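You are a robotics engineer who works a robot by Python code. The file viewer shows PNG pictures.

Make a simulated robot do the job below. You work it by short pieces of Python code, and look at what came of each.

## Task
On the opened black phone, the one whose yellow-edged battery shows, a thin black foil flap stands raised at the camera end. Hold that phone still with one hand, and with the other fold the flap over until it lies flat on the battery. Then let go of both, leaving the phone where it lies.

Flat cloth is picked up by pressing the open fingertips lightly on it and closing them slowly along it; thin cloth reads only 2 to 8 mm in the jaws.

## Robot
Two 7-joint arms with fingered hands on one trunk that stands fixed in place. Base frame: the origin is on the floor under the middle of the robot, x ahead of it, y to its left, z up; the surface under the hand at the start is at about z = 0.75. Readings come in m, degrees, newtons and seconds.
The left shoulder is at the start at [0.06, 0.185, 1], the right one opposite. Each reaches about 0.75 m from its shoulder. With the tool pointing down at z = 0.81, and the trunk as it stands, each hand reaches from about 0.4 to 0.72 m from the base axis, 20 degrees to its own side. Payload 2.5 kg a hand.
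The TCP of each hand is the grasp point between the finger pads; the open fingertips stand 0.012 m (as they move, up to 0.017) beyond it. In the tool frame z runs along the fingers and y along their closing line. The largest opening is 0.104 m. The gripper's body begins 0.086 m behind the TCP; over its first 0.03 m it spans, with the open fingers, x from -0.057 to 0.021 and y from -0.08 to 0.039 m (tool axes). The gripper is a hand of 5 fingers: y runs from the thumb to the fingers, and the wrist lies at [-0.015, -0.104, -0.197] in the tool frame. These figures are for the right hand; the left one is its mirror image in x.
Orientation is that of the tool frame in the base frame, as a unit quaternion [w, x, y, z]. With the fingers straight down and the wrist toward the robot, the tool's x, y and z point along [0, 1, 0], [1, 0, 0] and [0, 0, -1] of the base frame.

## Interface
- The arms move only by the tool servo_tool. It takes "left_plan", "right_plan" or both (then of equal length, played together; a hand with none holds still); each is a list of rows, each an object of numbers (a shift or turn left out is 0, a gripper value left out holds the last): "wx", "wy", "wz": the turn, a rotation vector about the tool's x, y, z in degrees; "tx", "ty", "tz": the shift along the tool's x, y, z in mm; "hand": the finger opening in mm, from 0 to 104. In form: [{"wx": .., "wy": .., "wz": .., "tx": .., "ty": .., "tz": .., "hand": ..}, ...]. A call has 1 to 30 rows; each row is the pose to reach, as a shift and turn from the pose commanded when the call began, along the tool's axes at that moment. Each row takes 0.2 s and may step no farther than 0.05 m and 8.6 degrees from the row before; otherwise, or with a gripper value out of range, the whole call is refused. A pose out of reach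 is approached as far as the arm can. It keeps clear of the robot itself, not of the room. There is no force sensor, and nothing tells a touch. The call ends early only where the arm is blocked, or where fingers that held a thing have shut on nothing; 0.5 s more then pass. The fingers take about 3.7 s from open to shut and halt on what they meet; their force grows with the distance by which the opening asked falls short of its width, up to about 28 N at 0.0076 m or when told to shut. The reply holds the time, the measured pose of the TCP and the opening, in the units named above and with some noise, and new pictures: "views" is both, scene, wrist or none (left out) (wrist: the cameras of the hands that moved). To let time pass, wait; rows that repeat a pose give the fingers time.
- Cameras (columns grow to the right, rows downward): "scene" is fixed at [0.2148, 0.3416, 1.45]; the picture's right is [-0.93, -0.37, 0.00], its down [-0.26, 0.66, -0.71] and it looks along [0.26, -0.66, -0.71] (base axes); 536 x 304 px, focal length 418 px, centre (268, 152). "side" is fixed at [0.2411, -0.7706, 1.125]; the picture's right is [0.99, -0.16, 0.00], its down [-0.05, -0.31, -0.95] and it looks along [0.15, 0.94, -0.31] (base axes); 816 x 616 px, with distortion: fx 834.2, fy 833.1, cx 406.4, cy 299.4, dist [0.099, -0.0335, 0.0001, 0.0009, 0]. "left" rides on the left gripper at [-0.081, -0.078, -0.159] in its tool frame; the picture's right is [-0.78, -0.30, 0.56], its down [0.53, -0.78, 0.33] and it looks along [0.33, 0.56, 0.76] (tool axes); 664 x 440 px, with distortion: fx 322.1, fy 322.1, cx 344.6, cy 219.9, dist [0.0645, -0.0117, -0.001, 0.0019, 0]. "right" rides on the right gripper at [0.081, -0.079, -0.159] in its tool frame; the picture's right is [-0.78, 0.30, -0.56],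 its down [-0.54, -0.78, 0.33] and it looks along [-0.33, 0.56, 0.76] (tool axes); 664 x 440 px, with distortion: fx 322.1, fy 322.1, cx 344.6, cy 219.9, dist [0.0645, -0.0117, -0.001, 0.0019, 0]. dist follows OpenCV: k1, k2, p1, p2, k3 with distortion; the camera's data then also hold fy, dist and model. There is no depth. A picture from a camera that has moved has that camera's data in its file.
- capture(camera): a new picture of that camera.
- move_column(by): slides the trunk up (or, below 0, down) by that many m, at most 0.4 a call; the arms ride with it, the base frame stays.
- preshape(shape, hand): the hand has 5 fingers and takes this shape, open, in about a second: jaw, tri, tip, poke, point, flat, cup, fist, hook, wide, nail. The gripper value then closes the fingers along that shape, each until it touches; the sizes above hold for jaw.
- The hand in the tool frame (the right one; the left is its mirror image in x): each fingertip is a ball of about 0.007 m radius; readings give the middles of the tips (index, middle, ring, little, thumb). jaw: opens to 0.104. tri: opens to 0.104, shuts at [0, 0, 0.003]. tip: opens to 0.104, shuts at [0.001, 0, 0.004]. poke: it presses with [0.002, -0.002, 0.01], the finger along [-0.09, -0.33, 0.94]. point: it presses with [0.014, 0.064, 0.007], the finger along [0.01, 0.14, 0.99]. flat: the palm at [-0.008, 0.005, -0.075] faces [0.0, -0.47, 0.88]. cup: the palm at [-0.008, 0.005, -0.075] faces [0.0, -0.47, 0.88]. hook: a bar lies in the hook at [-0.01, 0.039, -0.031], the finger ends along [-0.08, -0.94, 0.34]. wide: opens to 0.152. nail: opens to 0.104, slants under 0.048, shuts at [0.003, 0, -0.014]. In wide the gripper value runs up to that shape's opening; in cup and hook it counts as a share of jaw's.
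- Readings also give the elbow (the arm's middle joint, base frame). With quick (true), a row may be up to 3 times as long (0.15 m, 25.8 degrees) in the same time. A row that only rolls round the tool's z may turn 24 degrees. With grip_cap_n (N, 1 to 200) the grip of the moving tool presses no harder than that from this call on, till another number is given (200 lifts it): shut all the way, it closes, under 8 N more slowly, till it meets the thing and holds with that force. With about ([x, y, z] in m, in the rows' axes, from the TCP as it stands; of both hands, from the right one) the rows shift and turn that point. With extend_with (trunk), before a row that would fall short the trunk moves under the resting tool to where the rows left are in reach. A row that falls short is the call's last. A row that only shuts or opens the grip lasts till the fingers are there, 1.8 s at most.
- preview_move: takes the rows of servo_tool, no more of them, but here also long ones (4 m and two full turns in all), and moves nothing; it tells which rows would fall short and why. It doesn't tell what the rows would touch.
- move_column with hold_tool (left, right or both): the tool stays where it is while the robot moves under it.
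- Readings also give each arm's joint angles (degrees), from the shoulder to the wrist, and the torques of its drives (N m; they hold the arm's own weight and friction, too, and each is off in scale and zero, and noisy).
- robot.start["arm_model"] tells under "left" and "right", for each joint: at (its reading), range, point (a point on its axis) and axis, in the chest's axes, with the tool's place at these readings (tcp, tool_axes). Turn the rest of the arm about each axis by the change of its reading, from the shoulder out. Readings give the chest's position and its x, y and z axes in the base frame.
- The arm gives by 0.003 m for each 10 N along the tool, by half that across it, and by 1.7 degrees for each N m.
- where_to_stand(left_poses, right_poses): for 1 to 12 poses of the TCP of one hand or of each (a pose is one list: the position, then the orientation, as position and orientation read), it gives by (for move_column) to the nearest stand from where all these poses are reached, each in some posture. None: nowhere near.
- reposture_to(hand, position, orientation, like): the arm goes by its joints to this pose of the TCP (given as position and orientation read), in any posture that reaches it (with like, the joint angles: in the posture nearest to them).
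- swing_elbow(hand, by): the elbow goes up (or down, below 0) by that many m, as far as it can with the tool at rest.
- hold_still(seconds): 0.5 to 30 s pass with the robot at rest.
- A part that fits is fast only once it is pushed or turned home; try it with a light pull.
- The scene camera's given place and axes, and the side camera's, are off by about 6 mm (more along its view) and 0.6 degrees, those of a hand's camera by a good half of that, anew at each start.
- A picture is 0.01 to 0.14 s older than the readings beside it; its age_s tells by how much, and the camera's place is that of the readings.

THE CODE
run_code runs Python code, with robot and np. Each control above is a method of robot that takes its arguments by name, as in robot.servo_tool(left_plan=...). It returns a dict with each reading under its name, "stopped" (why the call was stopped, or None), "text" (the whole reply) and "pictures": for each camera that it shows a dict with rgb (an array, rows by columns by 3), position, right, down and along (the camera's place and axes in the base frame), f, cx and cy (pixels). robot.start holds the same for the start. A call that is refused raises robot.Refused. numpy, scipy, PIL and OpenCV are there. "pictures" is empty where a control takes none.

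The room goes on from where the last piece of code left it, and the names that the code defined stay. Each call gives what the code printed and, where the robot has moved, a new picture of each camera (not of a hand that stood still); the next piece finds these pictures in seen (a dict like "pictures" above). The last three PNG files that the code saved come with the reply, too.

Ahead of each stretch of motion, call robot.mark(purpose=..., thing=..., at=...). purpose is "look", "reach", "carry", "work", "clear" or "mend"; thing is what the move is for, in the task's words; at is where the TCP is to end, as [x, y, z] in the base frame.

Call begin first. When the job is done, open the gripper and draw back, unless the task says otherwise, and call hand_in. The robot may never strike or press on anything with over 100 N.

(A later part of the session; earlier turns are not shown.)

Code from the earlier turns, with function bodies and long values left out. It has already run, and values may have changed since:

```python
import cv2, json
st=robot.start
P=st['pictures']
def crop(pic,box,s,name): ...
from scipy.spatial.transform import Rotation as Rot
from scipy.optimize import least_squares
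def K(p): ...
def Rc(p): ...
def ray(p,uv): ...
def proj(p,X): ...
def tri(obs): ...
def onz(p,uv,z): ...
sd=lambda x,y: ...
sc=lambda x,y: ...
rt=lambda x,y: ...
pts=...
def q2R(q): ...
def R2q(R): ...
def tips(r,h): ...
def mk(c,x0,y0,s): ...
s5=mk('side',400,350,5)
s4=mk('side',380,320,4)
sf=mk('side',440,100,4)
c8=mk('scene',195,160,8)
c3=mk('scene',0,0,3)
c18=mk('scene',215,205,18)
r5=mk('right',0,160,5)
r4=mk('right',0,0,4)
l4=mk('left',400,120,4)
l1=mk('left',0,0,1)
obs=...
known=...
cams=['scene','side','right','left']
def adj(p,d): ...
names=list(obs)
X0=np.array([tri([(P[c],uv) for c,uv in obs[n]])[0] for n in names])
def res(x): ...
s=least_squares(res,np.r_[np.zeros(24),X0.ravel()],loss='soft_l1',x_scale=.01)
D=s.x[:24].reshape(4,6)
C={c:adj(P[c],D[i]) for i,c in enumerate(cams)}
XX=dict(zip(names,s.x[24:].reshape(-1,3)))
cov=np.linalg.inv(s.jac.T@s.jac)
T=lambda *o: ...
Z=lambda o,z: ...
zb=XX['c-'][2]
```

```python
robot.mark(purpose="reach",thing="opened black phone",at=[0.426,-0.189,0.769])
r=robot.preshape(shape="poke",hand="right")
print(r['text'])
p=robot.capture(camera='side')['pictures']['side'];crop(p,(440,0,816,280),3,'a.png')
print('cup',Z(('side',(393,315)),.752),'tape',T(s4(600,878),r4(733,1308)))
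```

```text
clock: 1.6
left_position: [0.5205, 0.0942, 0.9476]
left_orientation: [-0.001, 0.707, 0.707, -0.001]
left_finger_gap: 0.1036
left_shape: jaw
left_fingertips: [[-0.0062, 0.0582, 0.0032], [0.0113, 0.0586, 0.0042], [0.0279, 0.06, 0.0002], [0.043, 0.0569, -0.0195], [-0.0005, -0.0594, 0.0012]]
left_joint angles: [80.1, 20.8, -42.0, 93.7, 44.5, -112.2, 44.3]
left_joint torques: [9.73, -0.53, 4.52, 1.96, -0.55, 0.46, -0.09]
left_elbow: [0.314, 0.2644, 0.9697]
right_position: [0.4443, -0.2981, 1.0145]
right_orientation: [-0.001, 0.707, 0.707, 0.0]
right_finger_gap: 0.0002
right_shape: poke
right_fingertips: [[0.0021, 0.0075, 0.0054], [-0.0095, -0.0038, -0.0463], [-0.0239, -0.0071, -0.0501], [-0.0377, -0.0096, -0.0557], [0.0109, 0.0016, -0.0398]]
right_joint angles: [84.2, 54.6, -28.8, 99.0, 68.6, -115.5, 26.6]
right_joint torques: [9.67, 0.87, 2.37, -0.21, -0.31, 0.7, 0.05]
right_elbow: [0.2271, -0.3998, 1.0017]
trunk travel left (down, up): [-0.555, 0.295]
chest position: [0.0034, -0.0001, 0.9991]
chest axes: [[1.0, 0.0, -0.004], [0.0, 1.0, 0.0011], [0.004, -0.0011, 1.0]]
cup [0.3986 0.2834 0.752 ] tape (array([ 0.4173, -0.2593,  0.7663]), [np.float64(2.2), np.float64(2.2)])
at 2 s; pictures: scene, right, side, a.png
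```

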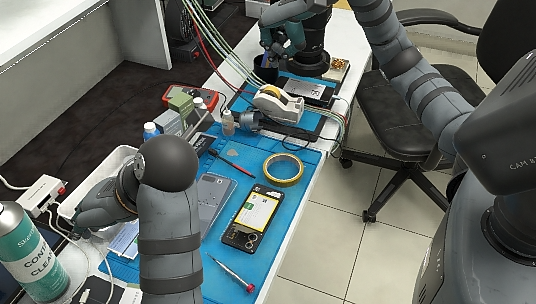

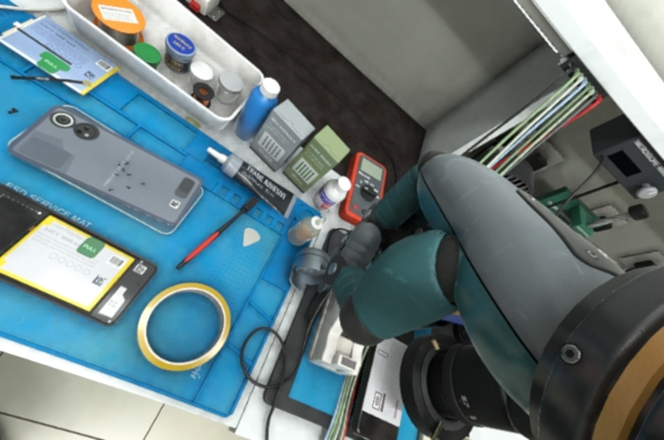

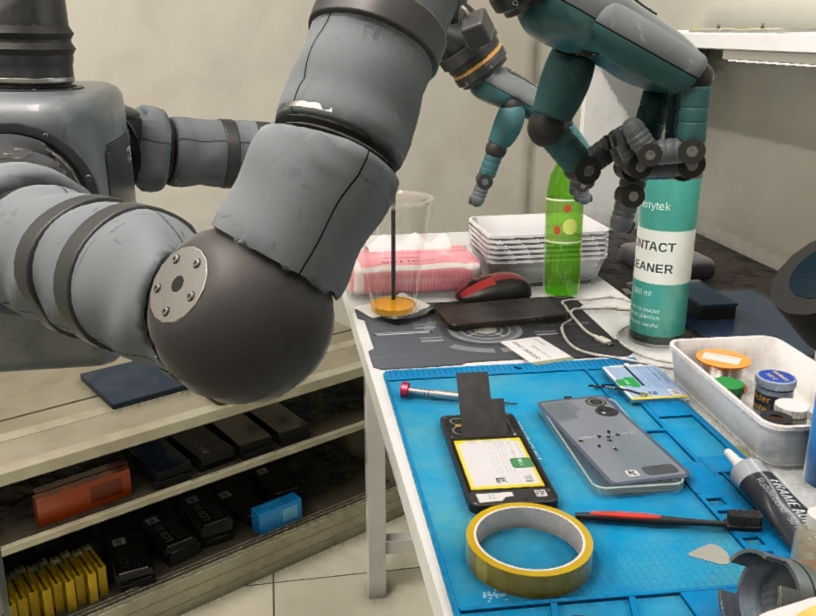

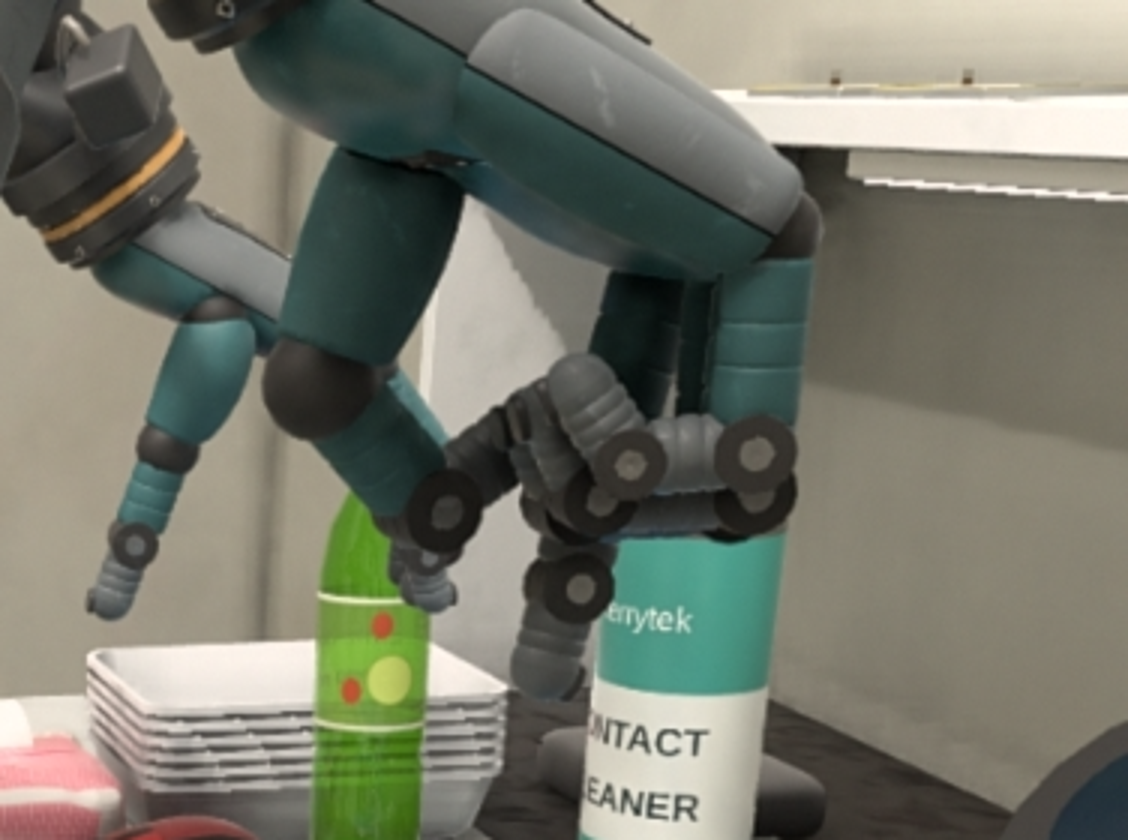

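```python
R0=np.array([[0,1,0],[1,0,0],[0,0,-1.]]).T
def ori(yaw,pitch,tiltx):
    return Rot.from_euler('x',tiltx,degrees=True).as_matrix()@Rot.from_euler('z',yaw,degrees=True).as_matrix()@Rot.from_euler('y',-pitch,degrees=True).as_matrix()@R0
camT={}
for h in ['left','right']:
    R=q2R(st[h+'_orientation']);p=np.array(st[h+'_position'])
    camT[h]=(R.T@(C[h]['position']-p),R.T@Rc(C[h]))
def camat(h,p,R):
    q=dict(P[h]);q['position']=p+R@camT[h][0];q['right'],q['down'],q['along']=(R@camT[h][1]).T;return q
def rows(p0,Rr,poses):
    out=[]
    for p,R in poses:
        t=Rr.T@(p-p0)*1000;w=np.degrees(Rot.from_matrix(Rr.T@R).as_rotvec())
        out.append(dict(tx=float(t[0]),ty=float(t[1]),tz=float(t[2]),wx=float(w[0]),wy=float(w[1]),wz=float(w[2])))
    return out
def cur(r,h): return np.array(r[h+'_position']),q2R(r[h+'_orientation'])
tipR=np.array(r['right_fingertips'][0]);tipL=np.array([-.014,.063,0])
feat=np.array([[.409,-.086,.759],[.452,-.087,.759],[.411,-.047,.807],[.44,-.048,.807],[.407,-.148,.76],[.437,-.149,.76]])
for a in [(15,5,15),(30,5,15),(20,10,12)]:
    R=ori(*a);p=np.array([.426,-.189,.766])-R@tipR;c=camat('right',p,R)
    print(a,'tcp',p,'cam',c['position'],'wrist',p+R@[-.015,-.104,-.197]);print(proj(c,feat).round().tolist())
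    print(robot.preview_move(right_plan=rows(*cur(r,'right'),[(p,R)]))['text'])
for a in [(-55,0,-12),(-45,0,-15),(-70,0,-10)]:
  for t in ([.426,-.035,.80],[.423,-.135,.767]):
    R=ori(*a);p=np.array(t)-R@tipL;c=camat('left',p,R)
    print(a,'tcp',p,'cam',c['position'],'wrist',p+R@[.015,-.104,-.197],'thumb',p+R@[-.015,-.018,-.019],'little',p+R@[.045,0,-.032]);print(proj(c,feat).round().tolist())
    print(robot.preview_move(left_plan=rows(*cur(r,'left'),[(p,R)]))['text'])
```

```text
(15, 5, 15) tcp [ 0.4189 -0.1942  0.7695] cam [ 0.3013 -0.1823  0.9333] wrist [ 0.3061 -0.2868  0.9385]
[[188.0, 188.0], [236.0, 158.0], [130.0, 82.0], [177.0, 68.0], [268.0, 247.0], [296.0, 219.0]]
every row is in reach
right fingertips at the last pose, as now bent (base frame): [[0.425, -0.188, 0.767], [0.413, -0.215, 0.812], [0.414, -0.232, 0.811], [0.415, -0.246, 0.813], [0.414, -0.194, 0.81]]
(30, 5, 15) tcp [ 0.4202 -0.1958  0.7691] cam [ 0.2926 -0.2152  0.9245] wrist [ 0.3231 -0.3151  0.9309]
[[217.0, 167.0], [267.0, 153.0], [190.0, 65.0], [232.0, 64.0], [274.0, 232.0], [307.0, 216.0]]
every row is in reach
right fingertips at the last pose, as now bent (base frame): [[0.425, -0.188, 0.767], [0.417, -0.218, 0.811], [0.423, -0.234, 0.811], [0.427, -0.248, 0.813], [0.413, -0.198, 0.81]]
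(20, 10, 12) tcp [ 0.4189 -0.1945  0.7689] cam [ 0.2847 -0.1869  0.9197] wrist [ 0.2956 -0.2906  0.9284]
[[195.0, 178.0], [243.0, 156.0], [153.0, 68.0], [198.0, 63.0], [269.0, 241.0], [298.0, 218.0]]
every row is in reach
right fingertips at the last pose, as now bent (base frame): [[0.425, -0.188, 0.767], [0.41, -0.215, 0.811], [0.413, -0.232, 0.811], [0.414, -0.246, 0.814], [0.41, -0.194, 0.809]]
(-55, 0, -12) tcp [0.4013 0.0233 0.7876] cam [0.2877 0.0753 0.9395] wrist [0.354  0.156  0.9608] thumb [0.3787 0.0333 0.8049] little [0.4382 0.0552 0.8135]
[[398.0, 165.0], [355.0, 168.0], [353.0, 165.0], [320.0, 167.0], [418.0, 108.0], [388.0, 114.0]]
every row is in reach
left fingertips at the last pose, as now bent (base frame): [[0.429, -0.026, 0.796], [0.443, -0.017, 0.793], [0.458, -0.008, 0.795], [0.468, 0.007, 0.811], [0.366, 0.071, 0.776]]
(-55, 0, -12) tcp [ 0.3983 -0.0767  0.7546] cam [ 0.2847 -0.0247  0.9065] wrist [0.351  0.056  0.9278] thumb [ 0.3757 -0.0667  0.7719] little [ 0.4352 -0.0448  0.7805]
[[333.0, 257.0], [286.0, 251.0], [249.0, 286.0], [215.0, 277.0], [364.0, 176.0], [331.0, 178.0]]
every row is in reach
left fingertips at the last pose, as now bent (base frame): [[0.426, -0.126, 0.763], [0.44, -0.117, 0.76], [0.455, -0.108, 0.762], [0.465, -0.093, 0.778], [0.364, -0.029, 0.743]]
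(-45, 0, -15) tcp [0.3914 0.0176 0.7859] cam [0.2761 0.0581 0.9401] wrist [0.3284 0.1499 0.9544] thumb [0.368  0.0246 0.8037] little [0.4232 0.0566 0.8086]
[[405.0, 172.0], [363.0, 167.0], [355.0, 169.0], [325.0, 164.0], [437.0, 116.0], [407.0, 117.0]]
every row is in reach
left fingertips at the last pose, as now bent (base frame): [[0.427, -0.026, 0.795], [0.44, -0.015, 0.791], [0.452, -0.003, 0.792], [0.461, 0.014, 0.807], [0.349, 0.059, 0.774]]
(-45, 0, -15) tcp [ 0.3884 -0.0824  0.7529] cam [ 0.2731 -0.0419  0.9071] wrist [0.3254 0.0499 0.9214] thumb [ 0.365  -0.0754  0.7707] little [ 0.4202 -0.0434  0.7756]
[[320.0, 257.0], [278.0, 241.0], [227.0, 277.0], [199.0, 260.0], [366.0, 181.0], [335.0, 176.0]]
every row is in reach
left fingertips at the last pose, as now bent (base frame): [[0.424, -0.126, 0.762], [0.437, -0.115, 0.758], [0.45, -0.103, 0.759], [0.458, -0.086, 0.774], [0.346, -0.041, 0.741]]
(-70, 0, -10) tcp [0.4176 0.028  0.7889] cam [0.3128 0.1029 0.9376] wrist [0.3961 0.1635 0.965 ] thumb [0.3974 0.0429 0.8056] little [0.4599 0.0487 0.8177]
[[386.0, 160.0], [343.0, 175.0], [349.0, 161.0], [315.0, 173.0], [389.0, 109.0], [361.0, 121.0]]
every row is in reach
left fingertips at the last pose, as now bent (base frame): [[0.431, -0.027, 0.796], [0.447, -0.022, 0.795], [0.463, -0.017, 0.798], [0.476, -0.006, 0.815], [0.396, 0.084, 0.778]]
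(-70, 0, -10) tcp [ 0.4146 -0.072   0.7559] cam [0.3098 0.0029 0.9046] wrist [0.3931 0.0635 0.932 ] thumb [ 0.3944 -0.0571  0.7726] little [ 0.4569 -0.0513  0.7847]
[[353.0, 251.0], [299.0, 261.0], [286.0, 285.0], [242.0, 291.0], [361.0, 171.0], [327.0, 183.0]]
every row is in reach
left fingertips at the last pose, as now bent (base frame): [[0.428, -0.127, 0.763], [0.444, -0.122, 0.762], [0.461, -0.117, 0.765], [0.474, -0.106, 0.782], [0.394, -0.016, 0.745]]
at 2 s; pictures: scene, side
```

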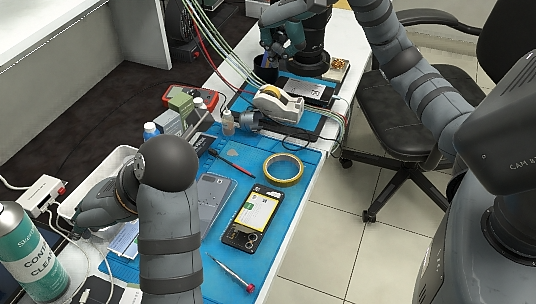

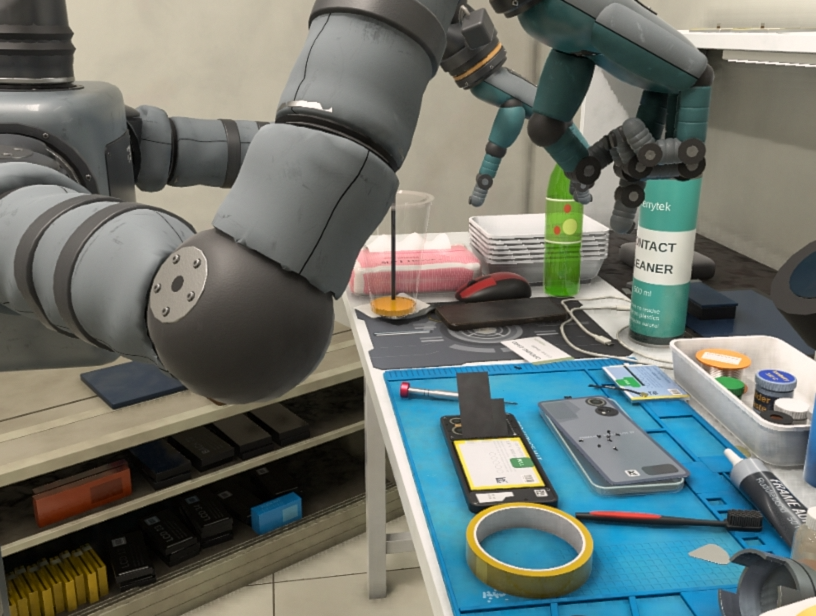

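```python
RR=ori(25,5,15);RL=ori(-45,0,-10)
robot.mark(purpose="reach",thing="black foil flap",at=(np.array([.427,-.02,.80])-RL@tipL).round(3).tolist())
r=robot.preshape(shape="point",hand="left")
print(r['left_fingertips'],r['right_fingertips'])
tipL=np.array(r['left_fingertips'][0]);tipR=np.array(r['right_fingertips'][0])
o,v=ray(C['side'],(398,195));print('cup top',o+v*(.30-o[1])/v[1])
def path(p0,Ra,p1,Rb,n,ctrl=None):
    w=Rot.from_matrix(Ra.T@Rb).as_rotvec();out=[]
    if ctrl is None: ctrl=(p0+p1)/2
    for i in range(1,n+1):
        u=i/n;u=u*u*(3-2*u)
        out.append(((1-u)**2*p0+2*u*(1-u)*ctrl+u*u*p1,Ra@Rot.from_rotvec(w*u).as_matrix()))
    return out
pR=np.array([.426,-.189,.786])-RR@tipR; pL=np.array([.427,-.02,.80])-RL@tipL
a=cur(r,'right');b=cur(r,'left')
rp=rows(*a,path(*a,pR,RR,12,pR+[0,-.005,.11]));lp=rows(*b,path(*b,pL,RL,12,pL+[.03,.02,.09]))
print(pR,pL,robot.preview_move(left_plan=lp,right_plan=rp)['text'])
```

```text
[[-0.0134, 0.0662, -0.0011], [0.0101, -0.0076, -0.0553], [0.0253, -0.0094, -0.0591], [0.0379, -0.0105, -0.0618], [-0.0151, 0.0383, -0.0237]] [[0.0029, 0.0009, 0.002], [-0.0091, -0.0043, -0.0465], [-0.0249, -0.0067, -0.0547], [-0.0373, -0.0078, -0.0614], [0.007, -0.0046, -0.0412]]
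cup top [0.4078 0.3    0.912 ]
[ 0.4263 -0.1925  0.7871] [0.3897 0.0352 0.7891] every row is in reach
left fingertips at the last pose, as now bent (base frame): [[0.426, -0.019, 0.801], [0.39, 0.058, 0.842], [0.399, 0.071, 0.843], [0.408, 0.081, 0.844], [0.406, 0.003, 0.82]]
right fingertips at the last pose, as now bent (base frame): [[0.426, -0.188, 0.786], [0.422, -0.215, 0.83], [0.426, -0.232, 0.833], [0.429, -0.245, 0.837], [0.416, -0.199, 0.828]]
at 3 s; pictures: scene, left, side
```

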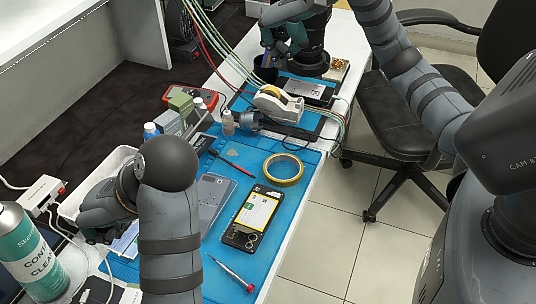

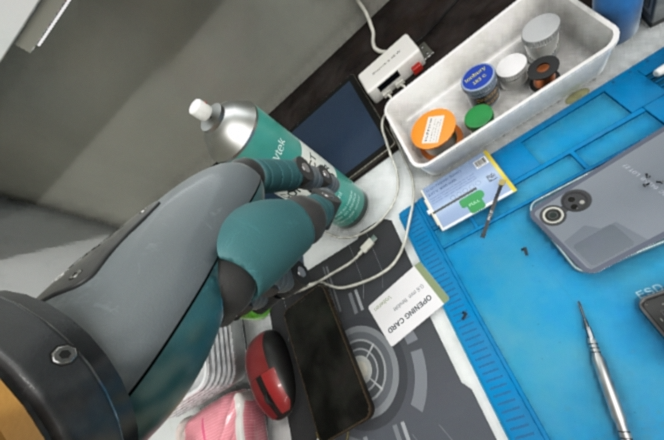

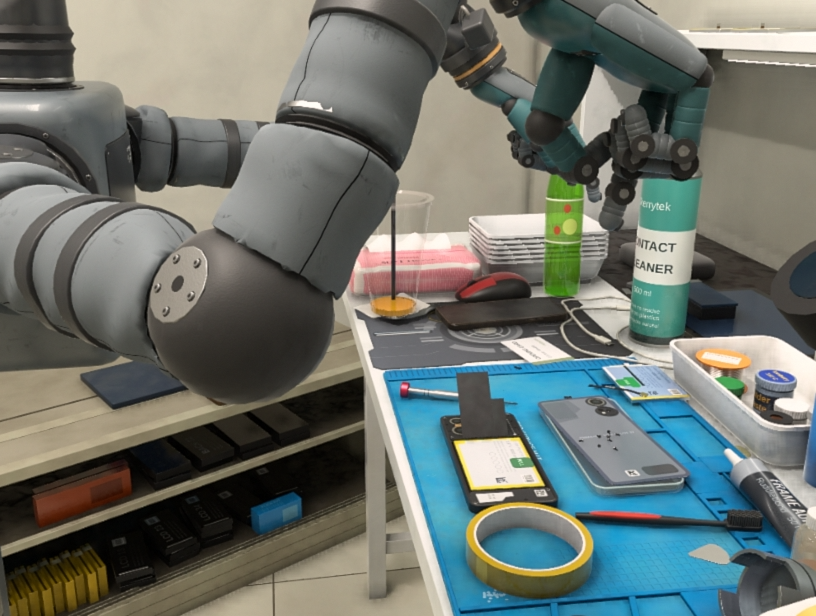

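```python
robot.mark(purpose="reach",thing="opened black phone and its foil flap",at=pR.round(3).tolist())
r1=robot.servo_tool(left_plan=lp,right_plan=rp,views="both")
print(r1['text']);print(tips(r1,'left'),tips(r1,'right'))
def cap(c,n=6):
    ims=[robot.capture(camera=c)['pictures'][c] for i in range(n)]
    q=dict(ims[-1]); q['rgb']=np.mean([i['rgb'] for i in ims],0).astype(np.uint8)
    for k in ['position','right','down','along']: q[k]=np.mean([i[k] for i in ims],0)
    return q
Q={c:cap(c) for c in cams}
crop(Q['right'],(120,40,420,340),4,'a.png');crop(Q['left'],(220,0,520,300),4,'b.png');crop(Q['side'],(350,250,650,550),4,'c.png')
```

```text
clock: 6.8
left_position: [0.3891, 0.0373, 0.7894]
left_orientation: [0.081, 0.92, 0.381, -0.031]
left_finger_gap: 0.0
left_shape: point
left_fingertips: [[-0.0127, 0.0626, -0.0009], [0.0103, -0.0068, -0.0579], [0.0245, -0.0106, -0.0634], [0.0376, -0.0091, -0.0677], [-0.0175, 0.0308, -0.0271]]
left_joint angles: [46.3, 45.0, -47.0, 128.2, 59.5, -70.7, 24.4]
left_joint torques: [6.29, 0.8, 4.88, 2.15, -0.32, 0.77, -0.05]
left_elbow: [0.215, 0.3651, 0.8725]
right_position: [0.4254, -0.1917, 0.7876]
right_orientation: [-0.046, 0.537, 0.83, 0.145]
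right_finger_gap: 0.0002
right_shape: poke
right_fingertips: [[0.0029, 0.0009, 0.002], [-0.0091, -0.0043, -0.0465], [-0.0249, -0.0067, -0.0547], [-0.0373, -0.0078, -0.0614], [0.0057, -0.0041, -0.0408]]
right_joint angles: [29.2, 77.4, -34.1, 122.4, 76.6, -42.4, 19.9]
right_joint torques: [7.04, 5.11, 4.45, 1.14, 0.18, 0.93, 0.16]
right_elbow: [0.1103, -0.4434, 0.9476]
left joints allow a turn about the tool's z of: [200.0, -130.0]
right joints allow a turn about the tool's z of: [140.0, -190.0]
trunk travel left (down, up): [-0.555, 0.295]
chest position: [0.002, 0.0001, 1.0008]
chest axes: [[1.0, 0.0, -0.0029], [0.0, 1.0, 0.0007], [0.0029, -0.0007, 1.0]]
[[ 0.4244 -0.015   0.7997]
 [ 0.3913  0.0592  0.8444]
 [ 0.3986  0.0727  0.8476]
 [ 0.409   0.0815  0.8505]
 [ 0.3984  0.0083  0.822 ]] [[ 0.4252 -0.1882  0.7865]
 [ 0.4216 -0.2148  0.829 ]
 [ 0.4254 -0.232   0.8327]
 [ 0.4291 -0.2452  0.836 ]
 [ 0.4161 -0.2001  0.8271]]
at 7 s; pictures: scene, right, left, side, a.png, b.png, c.png
```

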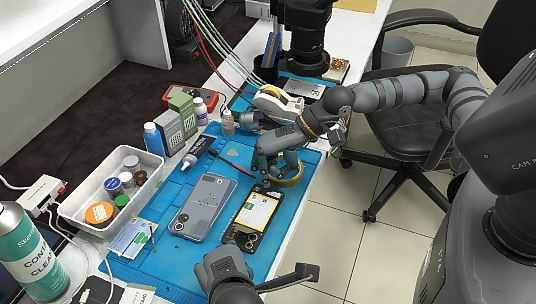

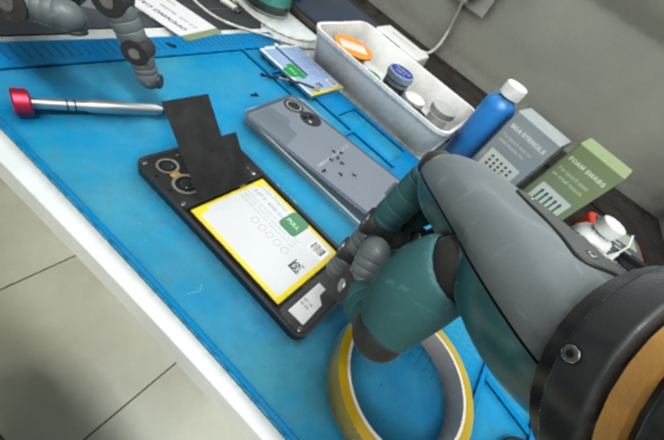

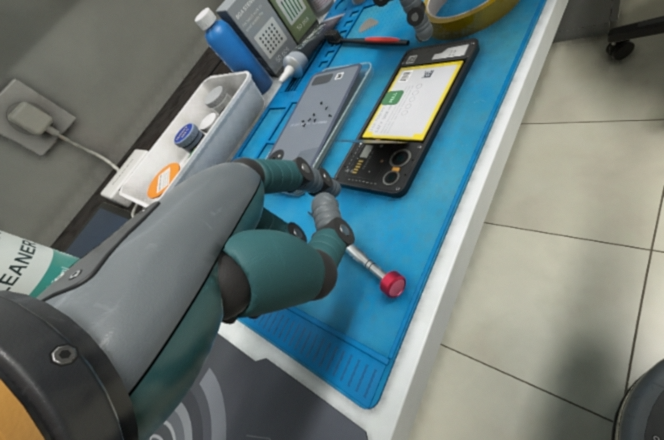

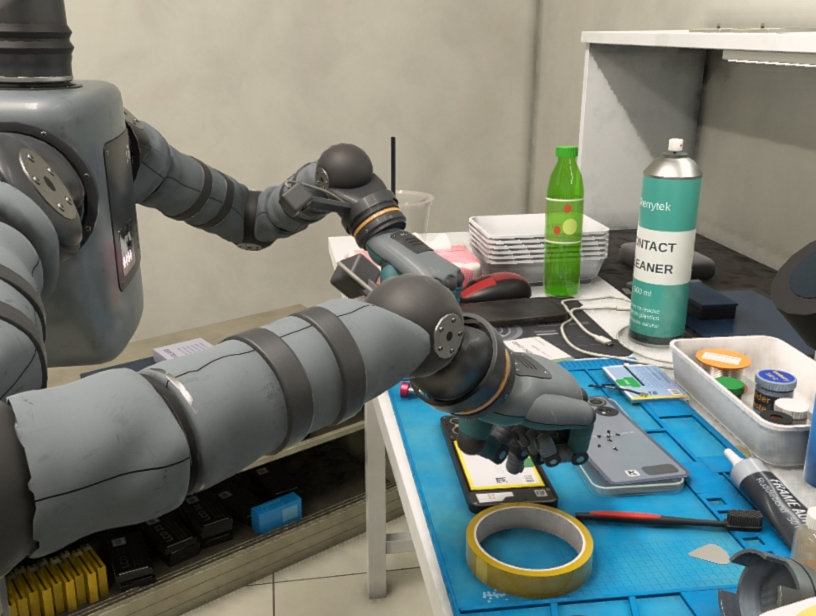

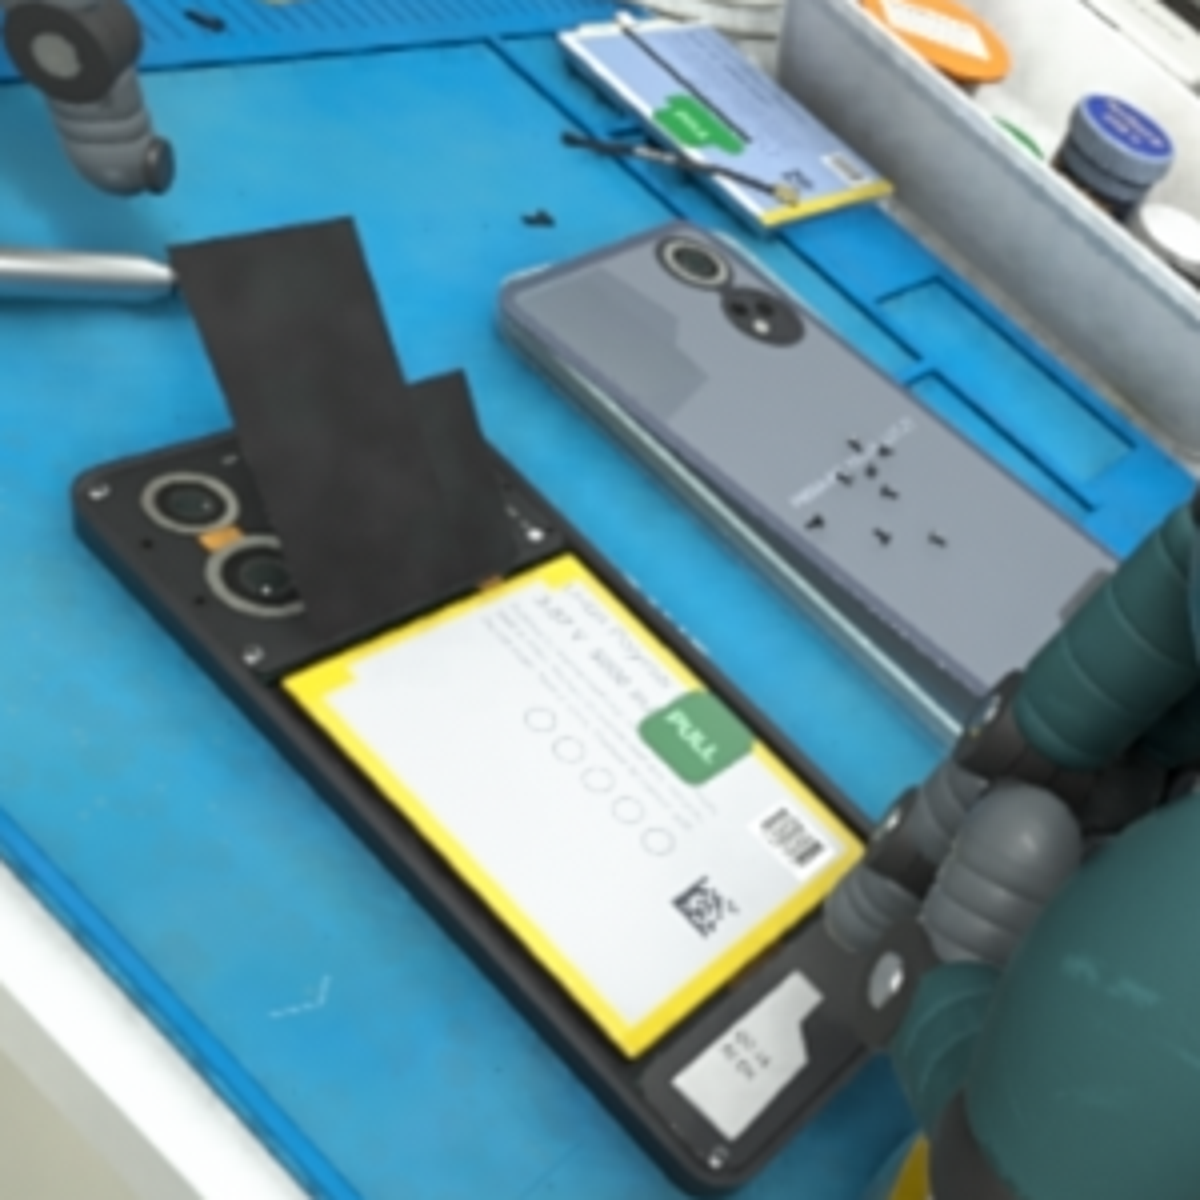

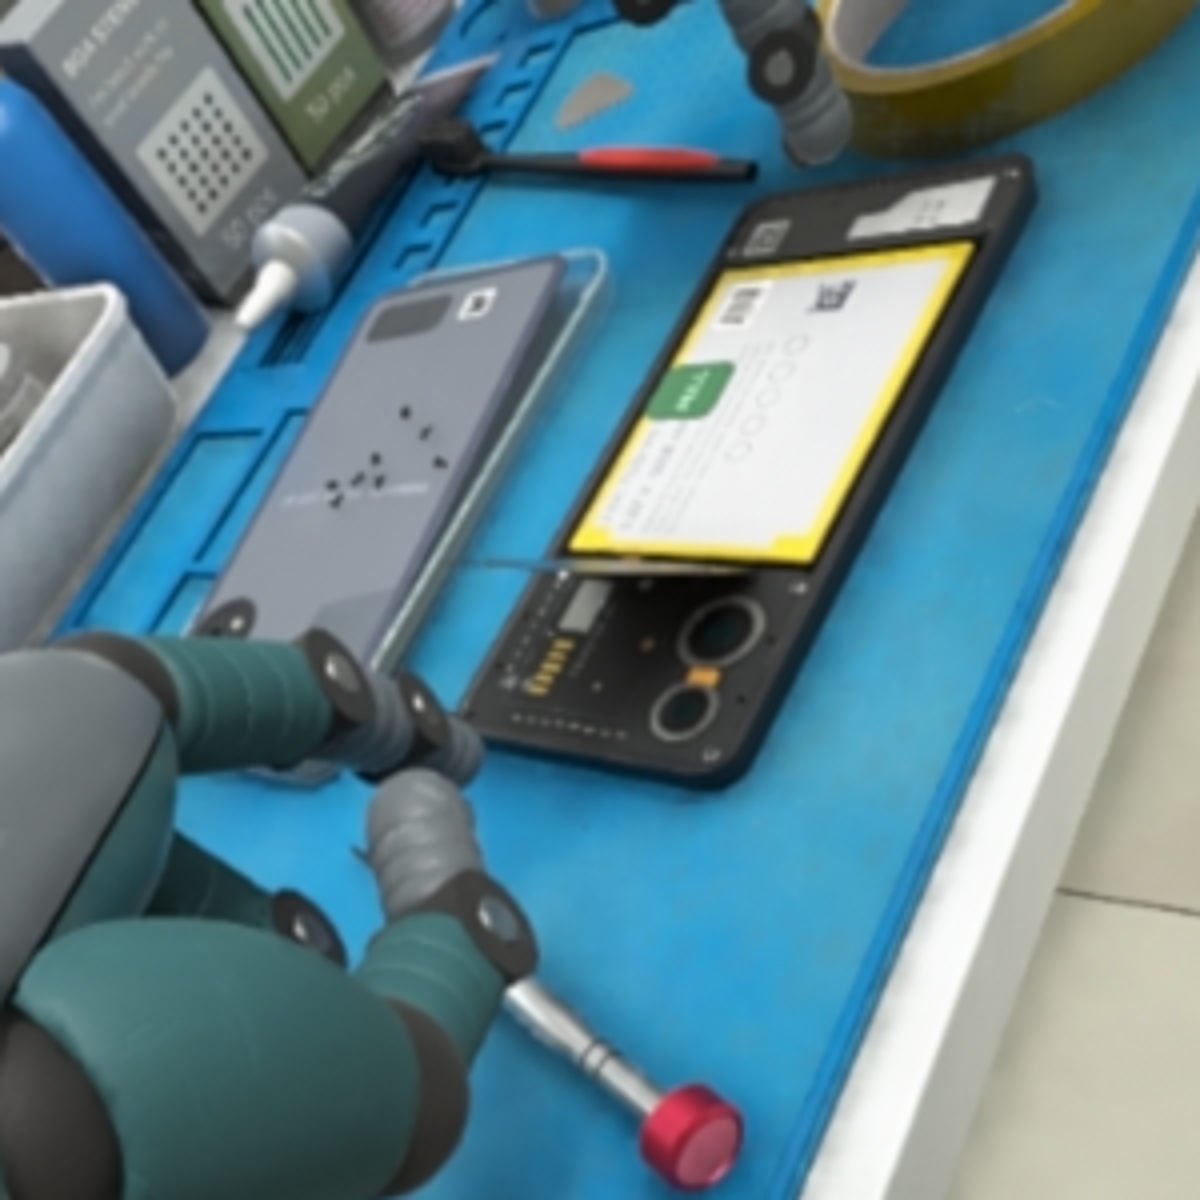

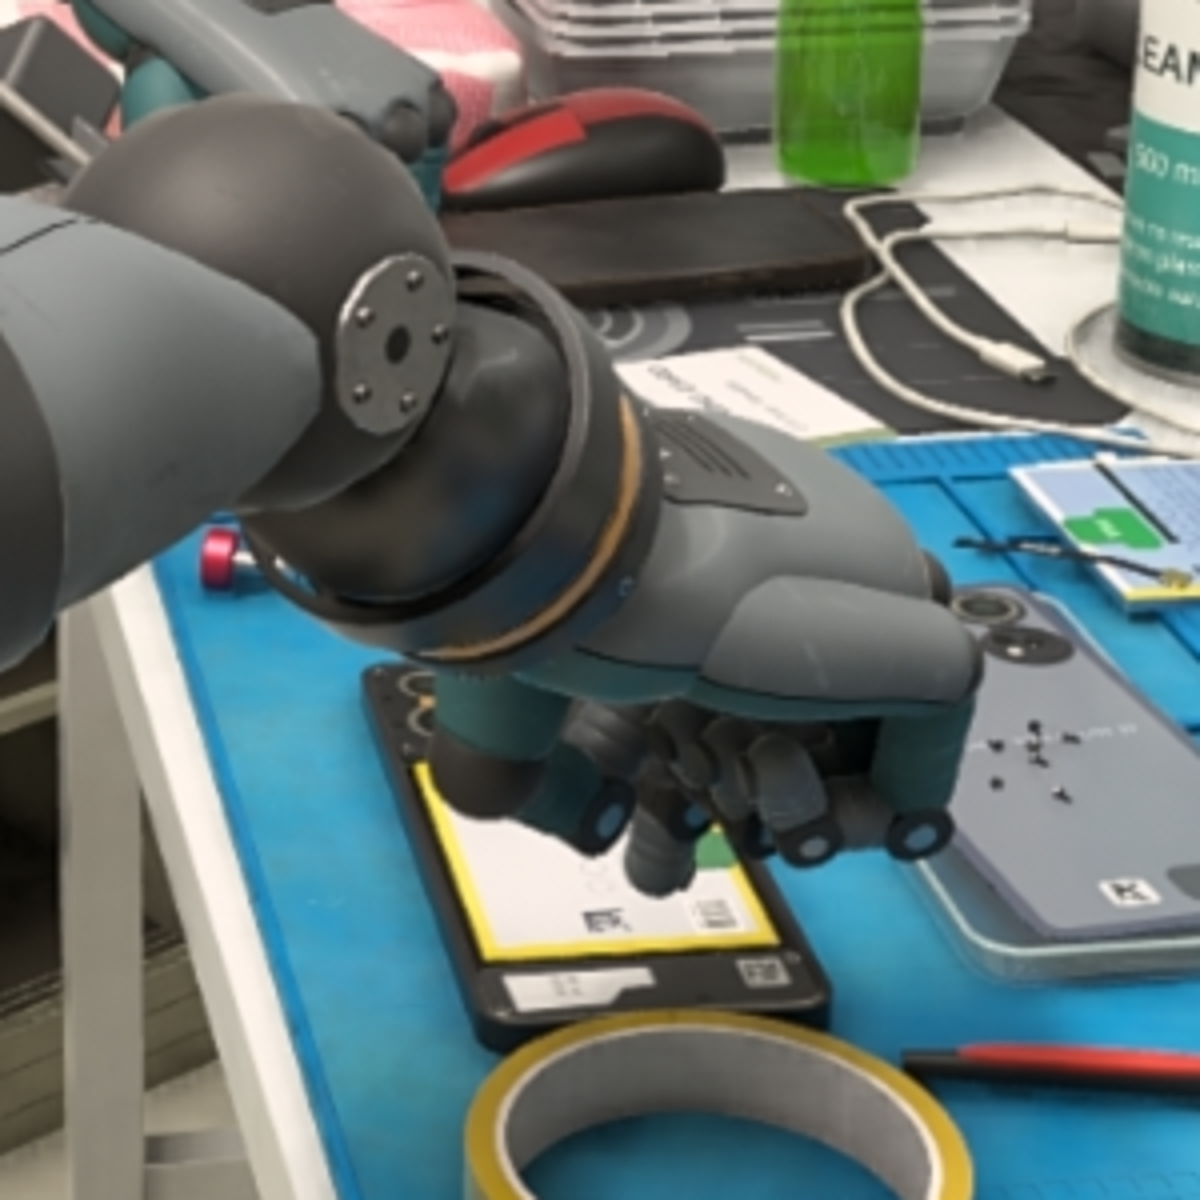

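```python
R2=mk('right2',120,40,4);L2=mk('left2',220,0,4);S2=mk('side',350,250,4)
obs2={k:list(v) for k,v in obs.items()}
add={'c-':[R2(280,682),L2(817,564)],'c+':[R2(567,553),L2(567,550)],'b+':[L2(724,270)],'b-':[R2(633,1059),L2(975,241)],'qr':[L2(765,238)],'qr2':[L2(476,304)],
'lens':[R2(696,262)],'flash':[R2(761,326),L2(237,623)],'screw':[R2(539,217)],'screw2':[R2(205,21)],'flex':[R2(787,194)],'barc':[R2(842,168)],'blue':[R2(1126,127)],'wscrew':[R2(535,534),L2(564,576)],'batc':[R2(558,34)],'brush':[L2(755,168)],'pick':[L2(635,90)],
't-':[R2(168,248),s5(283,116),c18(575,515)],'t+':[R2(353,216),s5(438,109),L2(467,562)],'st':[R2(408,385),s5(455,245)],'st2':[R2(464,369),s5(518,241)],
'qr3':[R2(704,907),L2(833,297),s5(506,651),r4(395,1125)],'s1':[R2(253,655),L2(798,588)],'s2':[R2(99,492),L2(711,753)],'s3':[R2(717,1158),L2(1012,174),r4(434,1288)],'lensA':[R2(188,502),L2(684,711)]}
for k,v in add.items(): obs2.setdefault(k,[]).extend(v)
known2=known+[(tips(r1,'right')[0],L2(817,132)),(tips(r1,'right')[0],S2(657,864)),(tips(r1,'left')[0],R2(118,152)),(tips(r1,'left')[0],L2(452,750)),(tips(r1,'right')[0],R2(862,912))]
base={'scene':(P['sceneA'],0),'side':(P['sideA'],1),'right':(P['rightA'],2),'left':(P['leftA'],3),'right2':(Q['right'],2),'left2':(Q['left'],3)}
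def adjl(p,d):
    q=dict(p);R=Rc(p);q['position']=p['position']+R@d[:3];q['right'],q['down'],q['along']=(R@Rot.from_rotvec(d[3:]).as_matrix()).T;return q
n2=list(obs2);X0=np.array([tri([(base[c][0],uv) for c,uv in obs2[n]])[0] for n in n2])
def getC(x):
    D=x[:48].reshape(8,6);out={}
    for j,(c,(p,i)) in enumerate(base.items()): out[c]=adjl(p,D[i]+(D[j+2] if j>=2 else 0))
    return D,out
def res2(x):
    D,Cc=getC(x);X=x[48:].reshape(-1,3);r=[]
    for i in range(8):
        k=[1,1,.55,.55,.1,.1,.1,.1][i]
        r+=list(D[i,:3]/(np.array([.004,.004,.007])*k))+list(D[i,3:]/np.radians(.4*k))
    for n,Xi in zip(n2,X):
        for c,uv in obs2[n]: r+=list((proj(Cc[c],Xi)[0]-uv)/.4)
    for Xk,(c,uv) in known2: r+=list((proj(Cc[c],Xk)[0]-uv)/1.5)
    z=X[:4,2]; r+=list((z-z.mean())/.0003)
    return np.array(r)
s=least_squares(res2,np.r_[np.zeros(48),X0.ravel()],loss='soft_l1',x_scale=.01)
D2,C2=getC(s.x);XX=dict(zip(n2,s.x[48:].reshape(-1,3)));print(D2[:,:3],np.degrees(D2[:,3:]),s.cost)
print(np.sqrt(np.diag(np.linalg.inv(s.jac.T@s.jac)))[48:51])
for n in n2: print(n,XX[n],max(np.abs(proj(C2[c],XX[n])[0]-uv).max() for c,uv in obs2[n]).round(1))
for Xk,(c,uv) in known2: print(c,proj(C2[c],Xk)[0]-uv)
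for z in [.759,.760,.761]: print('hinge',onz(C2['left2'],L2(752,571)[1],z),onz(C2['side'],s5(313,440)[1],z))
```

```text
[[ 0.0027 -0.0007 -0.0052]
 [ 0.0041  0.      0.0036]
 [ 0.0029  0.0032 -0.0101]
 [ 0.001   0.0002 -0.0043]
 [-0.      0.0002 -0.0004]
 [ 0.0001 -0.0001  0.0005]
 [ 0.0001 -0.0001  0.0003]
 [-0.0001  0.0001 -0.0008]] [[ 0.1915  0.0067  0.0447]
 [ 0.1748  0.1082 -0.0797]
 [-0.2772 -0.0457  0.0513]
 [-0.2562  0.3464 -0.1364]
 [-0.0068 -0.0146 -0.0038]
 [-0.0065  0.0028 -0.0163]
 [ 0.001   0.0129  0.0055]
 [ 0.0009  0.0033  0.0117]] 61.647559002135246
[0.0006 0.0007 0.0007]
c- [ 0.3971 -0.0921  0.7607] 1.2
c+ [ 0.4599 -0.0944  0.7608] 0.7
b+ [ 0.4561 -0.1797  0.7609] 1.0
b- [ 0.3939 -0.1775  0.761 ] 0.5
qr [ 0.449  -0.1898  0.761 ] 0.3
qr2 [ 0.5326 -0.1765  0.7651] 0.3
lens [ 0.5542 -0.0396  0.7655] 0.5
flash [ 0.553  -0.0643  0.7651] 0.2
screw [ 0.5395 -0.0026  0.7543] 0.4
screw2 [0.5091 0.0791 0.7553] 0.2
sdtip [ 0.4813 -0.0123  0.7556] 0.3
pick [ 0.5329 -0.2753  0.7545] 0.6
flex [ 0.6116 -0.0243  0.7628] 0.5
barc [ 0.6481 -0.019   0.7608] 0.5
orange [0.7072 0.0008 0.7871] 1.0
blue [ 0.7234 -0.0671  0.7955] 0.6
wscrew [ 0.4572 -0.0872  0.7608] 0.2
cardc [0.5813 0.0957 0.7562] 0.0
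cardd [0.5293 0.085  0.7556] 0.4
bcap [ 0.698  -0.1904  0.8629] 0.2
batc [0.5981 0.0536 0.7614] 0.2
brush [ 0.4673 -0.2212  0.7584] 0.5
t- [ 0.4091 -0.0481  0.8089] 0.1
t+ [ 0.4389 -0.0503  0.8096] 7.2
st [ 0.4385 -0.0677  0.7891] 0.1
st2 [ 0.4505 -0.0681  0.7891] 0.1
qr3 [ 0.4223 -0.1665  0.7611] 0.2
s1 [ 0.3974 -0.0856  0.7608] 0.1
s2 [ 0.399  -0.0457  0.7612] 0.3
s3 [ 0.3925 -0.197   0.7609] 0.4
lensA [ 0.4087 -0.054   0.7619] 0.1
side [-1.044  -0.1406]
side [1.1773 0.3819]
side [0.8636 0.7555]
scene [-0.5825  0.7313]
left2 [ 1.5311 -1.6544]
side [-1.4652 -0.2127]
right2 [ 0.2128 -0.9228]
left2 [-3.2327  2.5411]
right2 [0.3842 0.0849]
hinge [ 0.4108 -0.0911  0.759 ] [ 0.408 -0.084  0.759]
hinge [ 0.4101 -0.0902  0.76  ] [ 0.4075 -0.0859  0.76  ]
hinge [ 0.4093 -0.0894  0.761 ] [ 0.4071 -0.0878  0.761 ]
at 7 s; pictures: none, as the robot has not moved
```

```python
def avg(n=10):
    rs=[robot.capture(camera='scene') for i in range(n)];o={}
    for k in rs[0]:
        if any(k.endswith(e) for e in ['position','orientation','fingertips','joint angles','joint torques','axes']): o[k]=np.mean([x[k] for x in rs],0)
    return o
def jac(r,h):
    m=st['arm_model'][h];Rm=np.eye(3);t=np.zeros(3);ax=[];pt=[]
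    for a,p,q0,q in zip(m['axis'],m['point'],m['at'],r[h+'_joint angles']):
        a=np.array(a);p=np.array(p);ax.append(Rm@a);pt.append(Rm@p+t)
        Rj=Rot.from_rotvec(a*np.radians(q-q0)).as_matrix();t=t+Rm@(p-Rj@p);Rm=Rm@Rj
    Rch=np.array(r['chest axes']).T;tip=Rch.T@(tips(r,h)[0]-r['chest position'])
    return Rch@np.array([np.cross(a,tip-p) for a,p in zip(ax,pt)]).T
def force(r,r0,h): return np.linalg.lstsq(jac(r,h).T,np.array(r[h+'_joint torques'])-r0[h+'_joint torques'],rcond=None)[0]
a0=avg()
if 'right_position' not in a0: a0=r1
t0=tips(a0,'right')[0];print(t0,a0['right_joint torques'])
goal=np.array([.425,-.190,.766]);p,R=cur(a0,'right')
robot.mark(purpose="work",thing="opened black phone (hold still)",at=(p+goal-t0).round(3).tolist())
r2=robot.servo_tool(right_plan=rows(p,R,[(p+(goal-t0)*u,R) for u in [.3,.6,.8,.92,1]]))
a1=avg()
if 'right_position' not in a1: a1=r2
print(r2['stopped'],tips(a1,'right')[0],a1['right_position'],p+goal-t0,a1['right_fingertips'][0],a1['right_joint torques'],force(a1,a0,'right'))
Q1={c:cap(c) for c in cams}
crop(Q1['side'],(440,430,600,550),6,'a.png');crop(Q1['left'],(340,0,500,140),6,'b.png')
```

```text
[ 0.4252 -0.1882  0.7865] [7.04, 5.11, 4.45, 1.14, 0.18, 0.93, 0.16]
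None [ 0.4254 -0.1889  0.767 ] [0.4265, -0.1922, 0.7699] [ 0.4252 -0.1935  0.7671] [0.0027, -0.0003, 0.0036] [5.62, 4.68, 2.89, 0.49, -0.18, 0.34, 0.04] [ 2.1867  0.963  -5.4987]
at 8 s; pictures: scene, right, side, a.png, b.png
```

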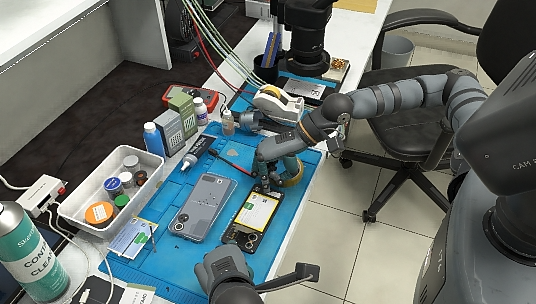

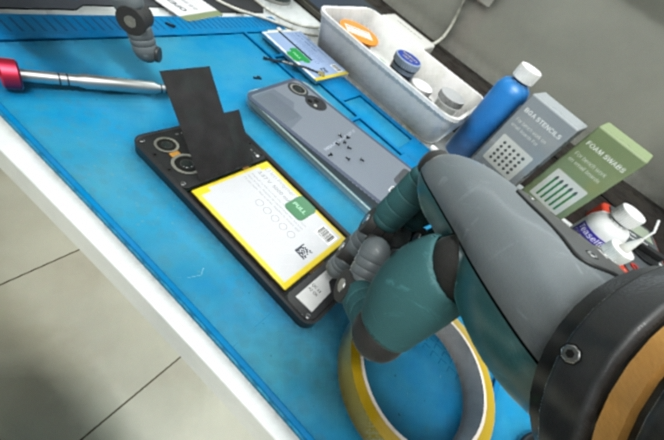

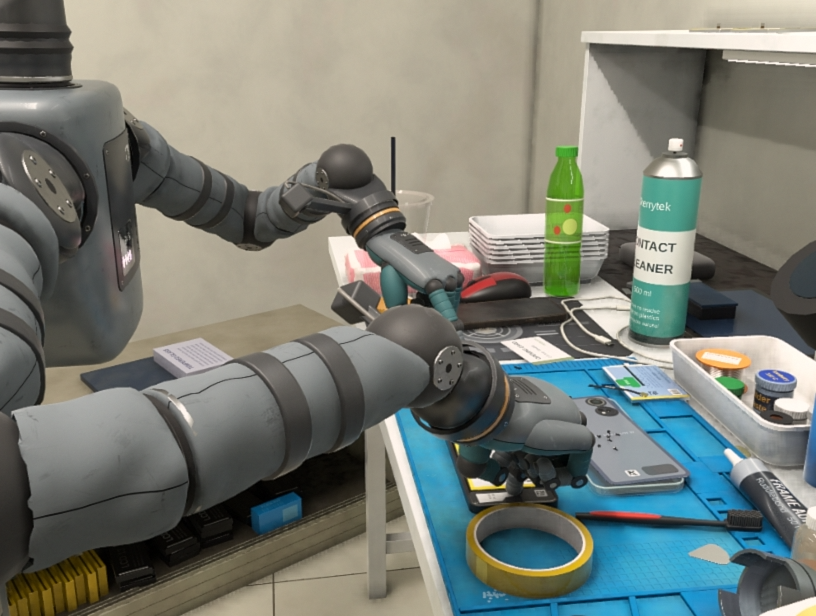

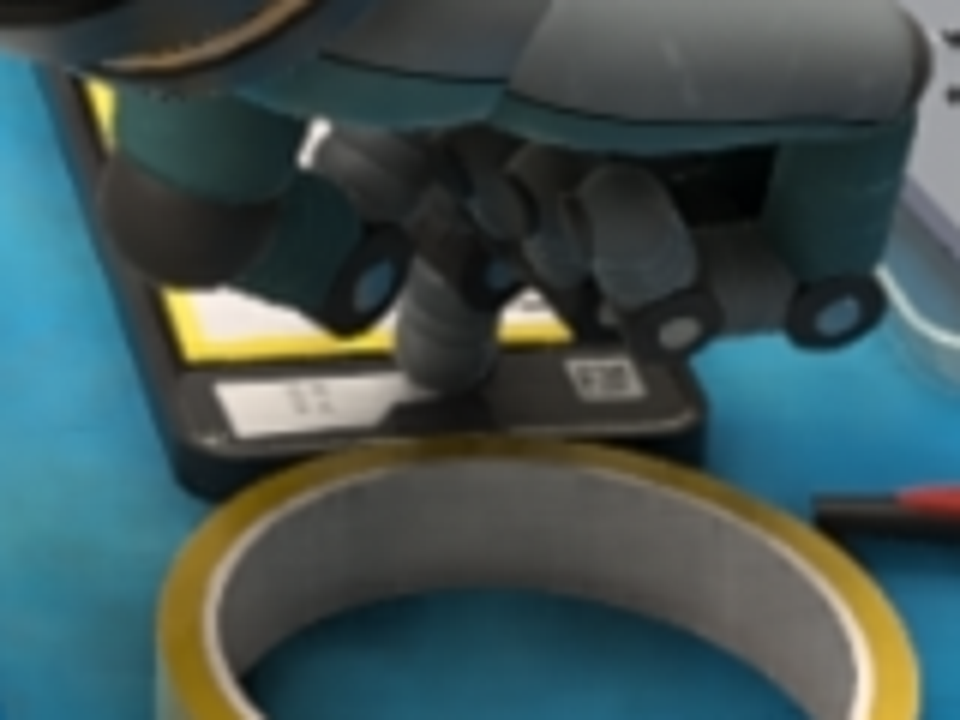

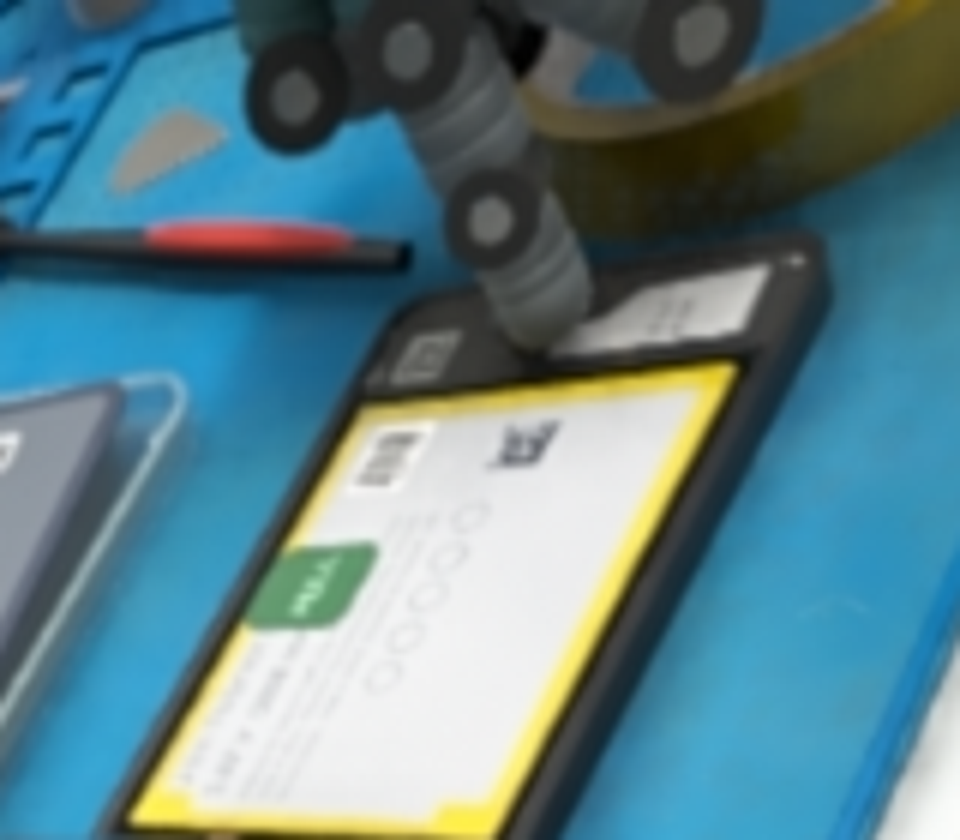

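```python
H=np.array([.4228,-.0895,.7612]);ey=np.array([np.sin(np.radians(2.3)),np.cos(np.radians(2.3)),0]);ez=np.array([0,0,1.])
arc=lambda rho,phi:H+rho*(np.cos(np.radians(phi))*ey+np.sin(np.radians(phi))*ez)
tl=(tips(r1,'left')[0]+tips(r2,'left')[0])/2;print(tl,r2['left_fingertips'][0])
pLm,RLm=cur(r2,'left')
cmdL=tl.copy()
def goL(ts,**k):
    global cmdL
    r=robot.servo_tool(left_plan=rows(cmdL,RL,[(np.array(t),RL) for t in ts]),**k);cmdL=np.array(ts[-1]);return r
ts=[[.4245,-.022,.799],[.4245,-.032,.798],[.4245,-.041,.798]]+[arc(np.interp(f,[42,70,120],[.0575,.054,.049]),f) for f in [42,49,57,66,75,84,93,102,111,120]]
robot.mark(purpose="work",thing="black foil flap",at=(pLm+ts[-1]-tl).round(3).tolist())
r3=goL(ts)
print(r3['stopped'],tips(r3,'left')[0],cmdL,r3['left_fingertips'][0],r3['left_joint torques'],r3['right_position'],force(r3,r1,'right'))
Q2={c:cap(c) for c in ['left','right']}
crop(Q2['right'],(110,30,390,330),4,'a.png');crop(Q2['left'],(240,40,520,340),4,'b.png')
```

```text
[ 0.4243 -0.0151  0.7995] [-0.0127, 0.0626, -0.0009]
None [ 0.4208 -0.1158  0.8047] [ 0.4218 -0.114   0.8036] [-0.0127, 0.0626, -0.0009] [7.08, -0.68, 5.09, 2.56, -0.43, 0.73, -0.1] [0.4265, -0.1927, 0.7699] [ 3.7765  0.4144 -6.9691]
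at 11 s; pictures: scene, left, side, a.png, b.png
```

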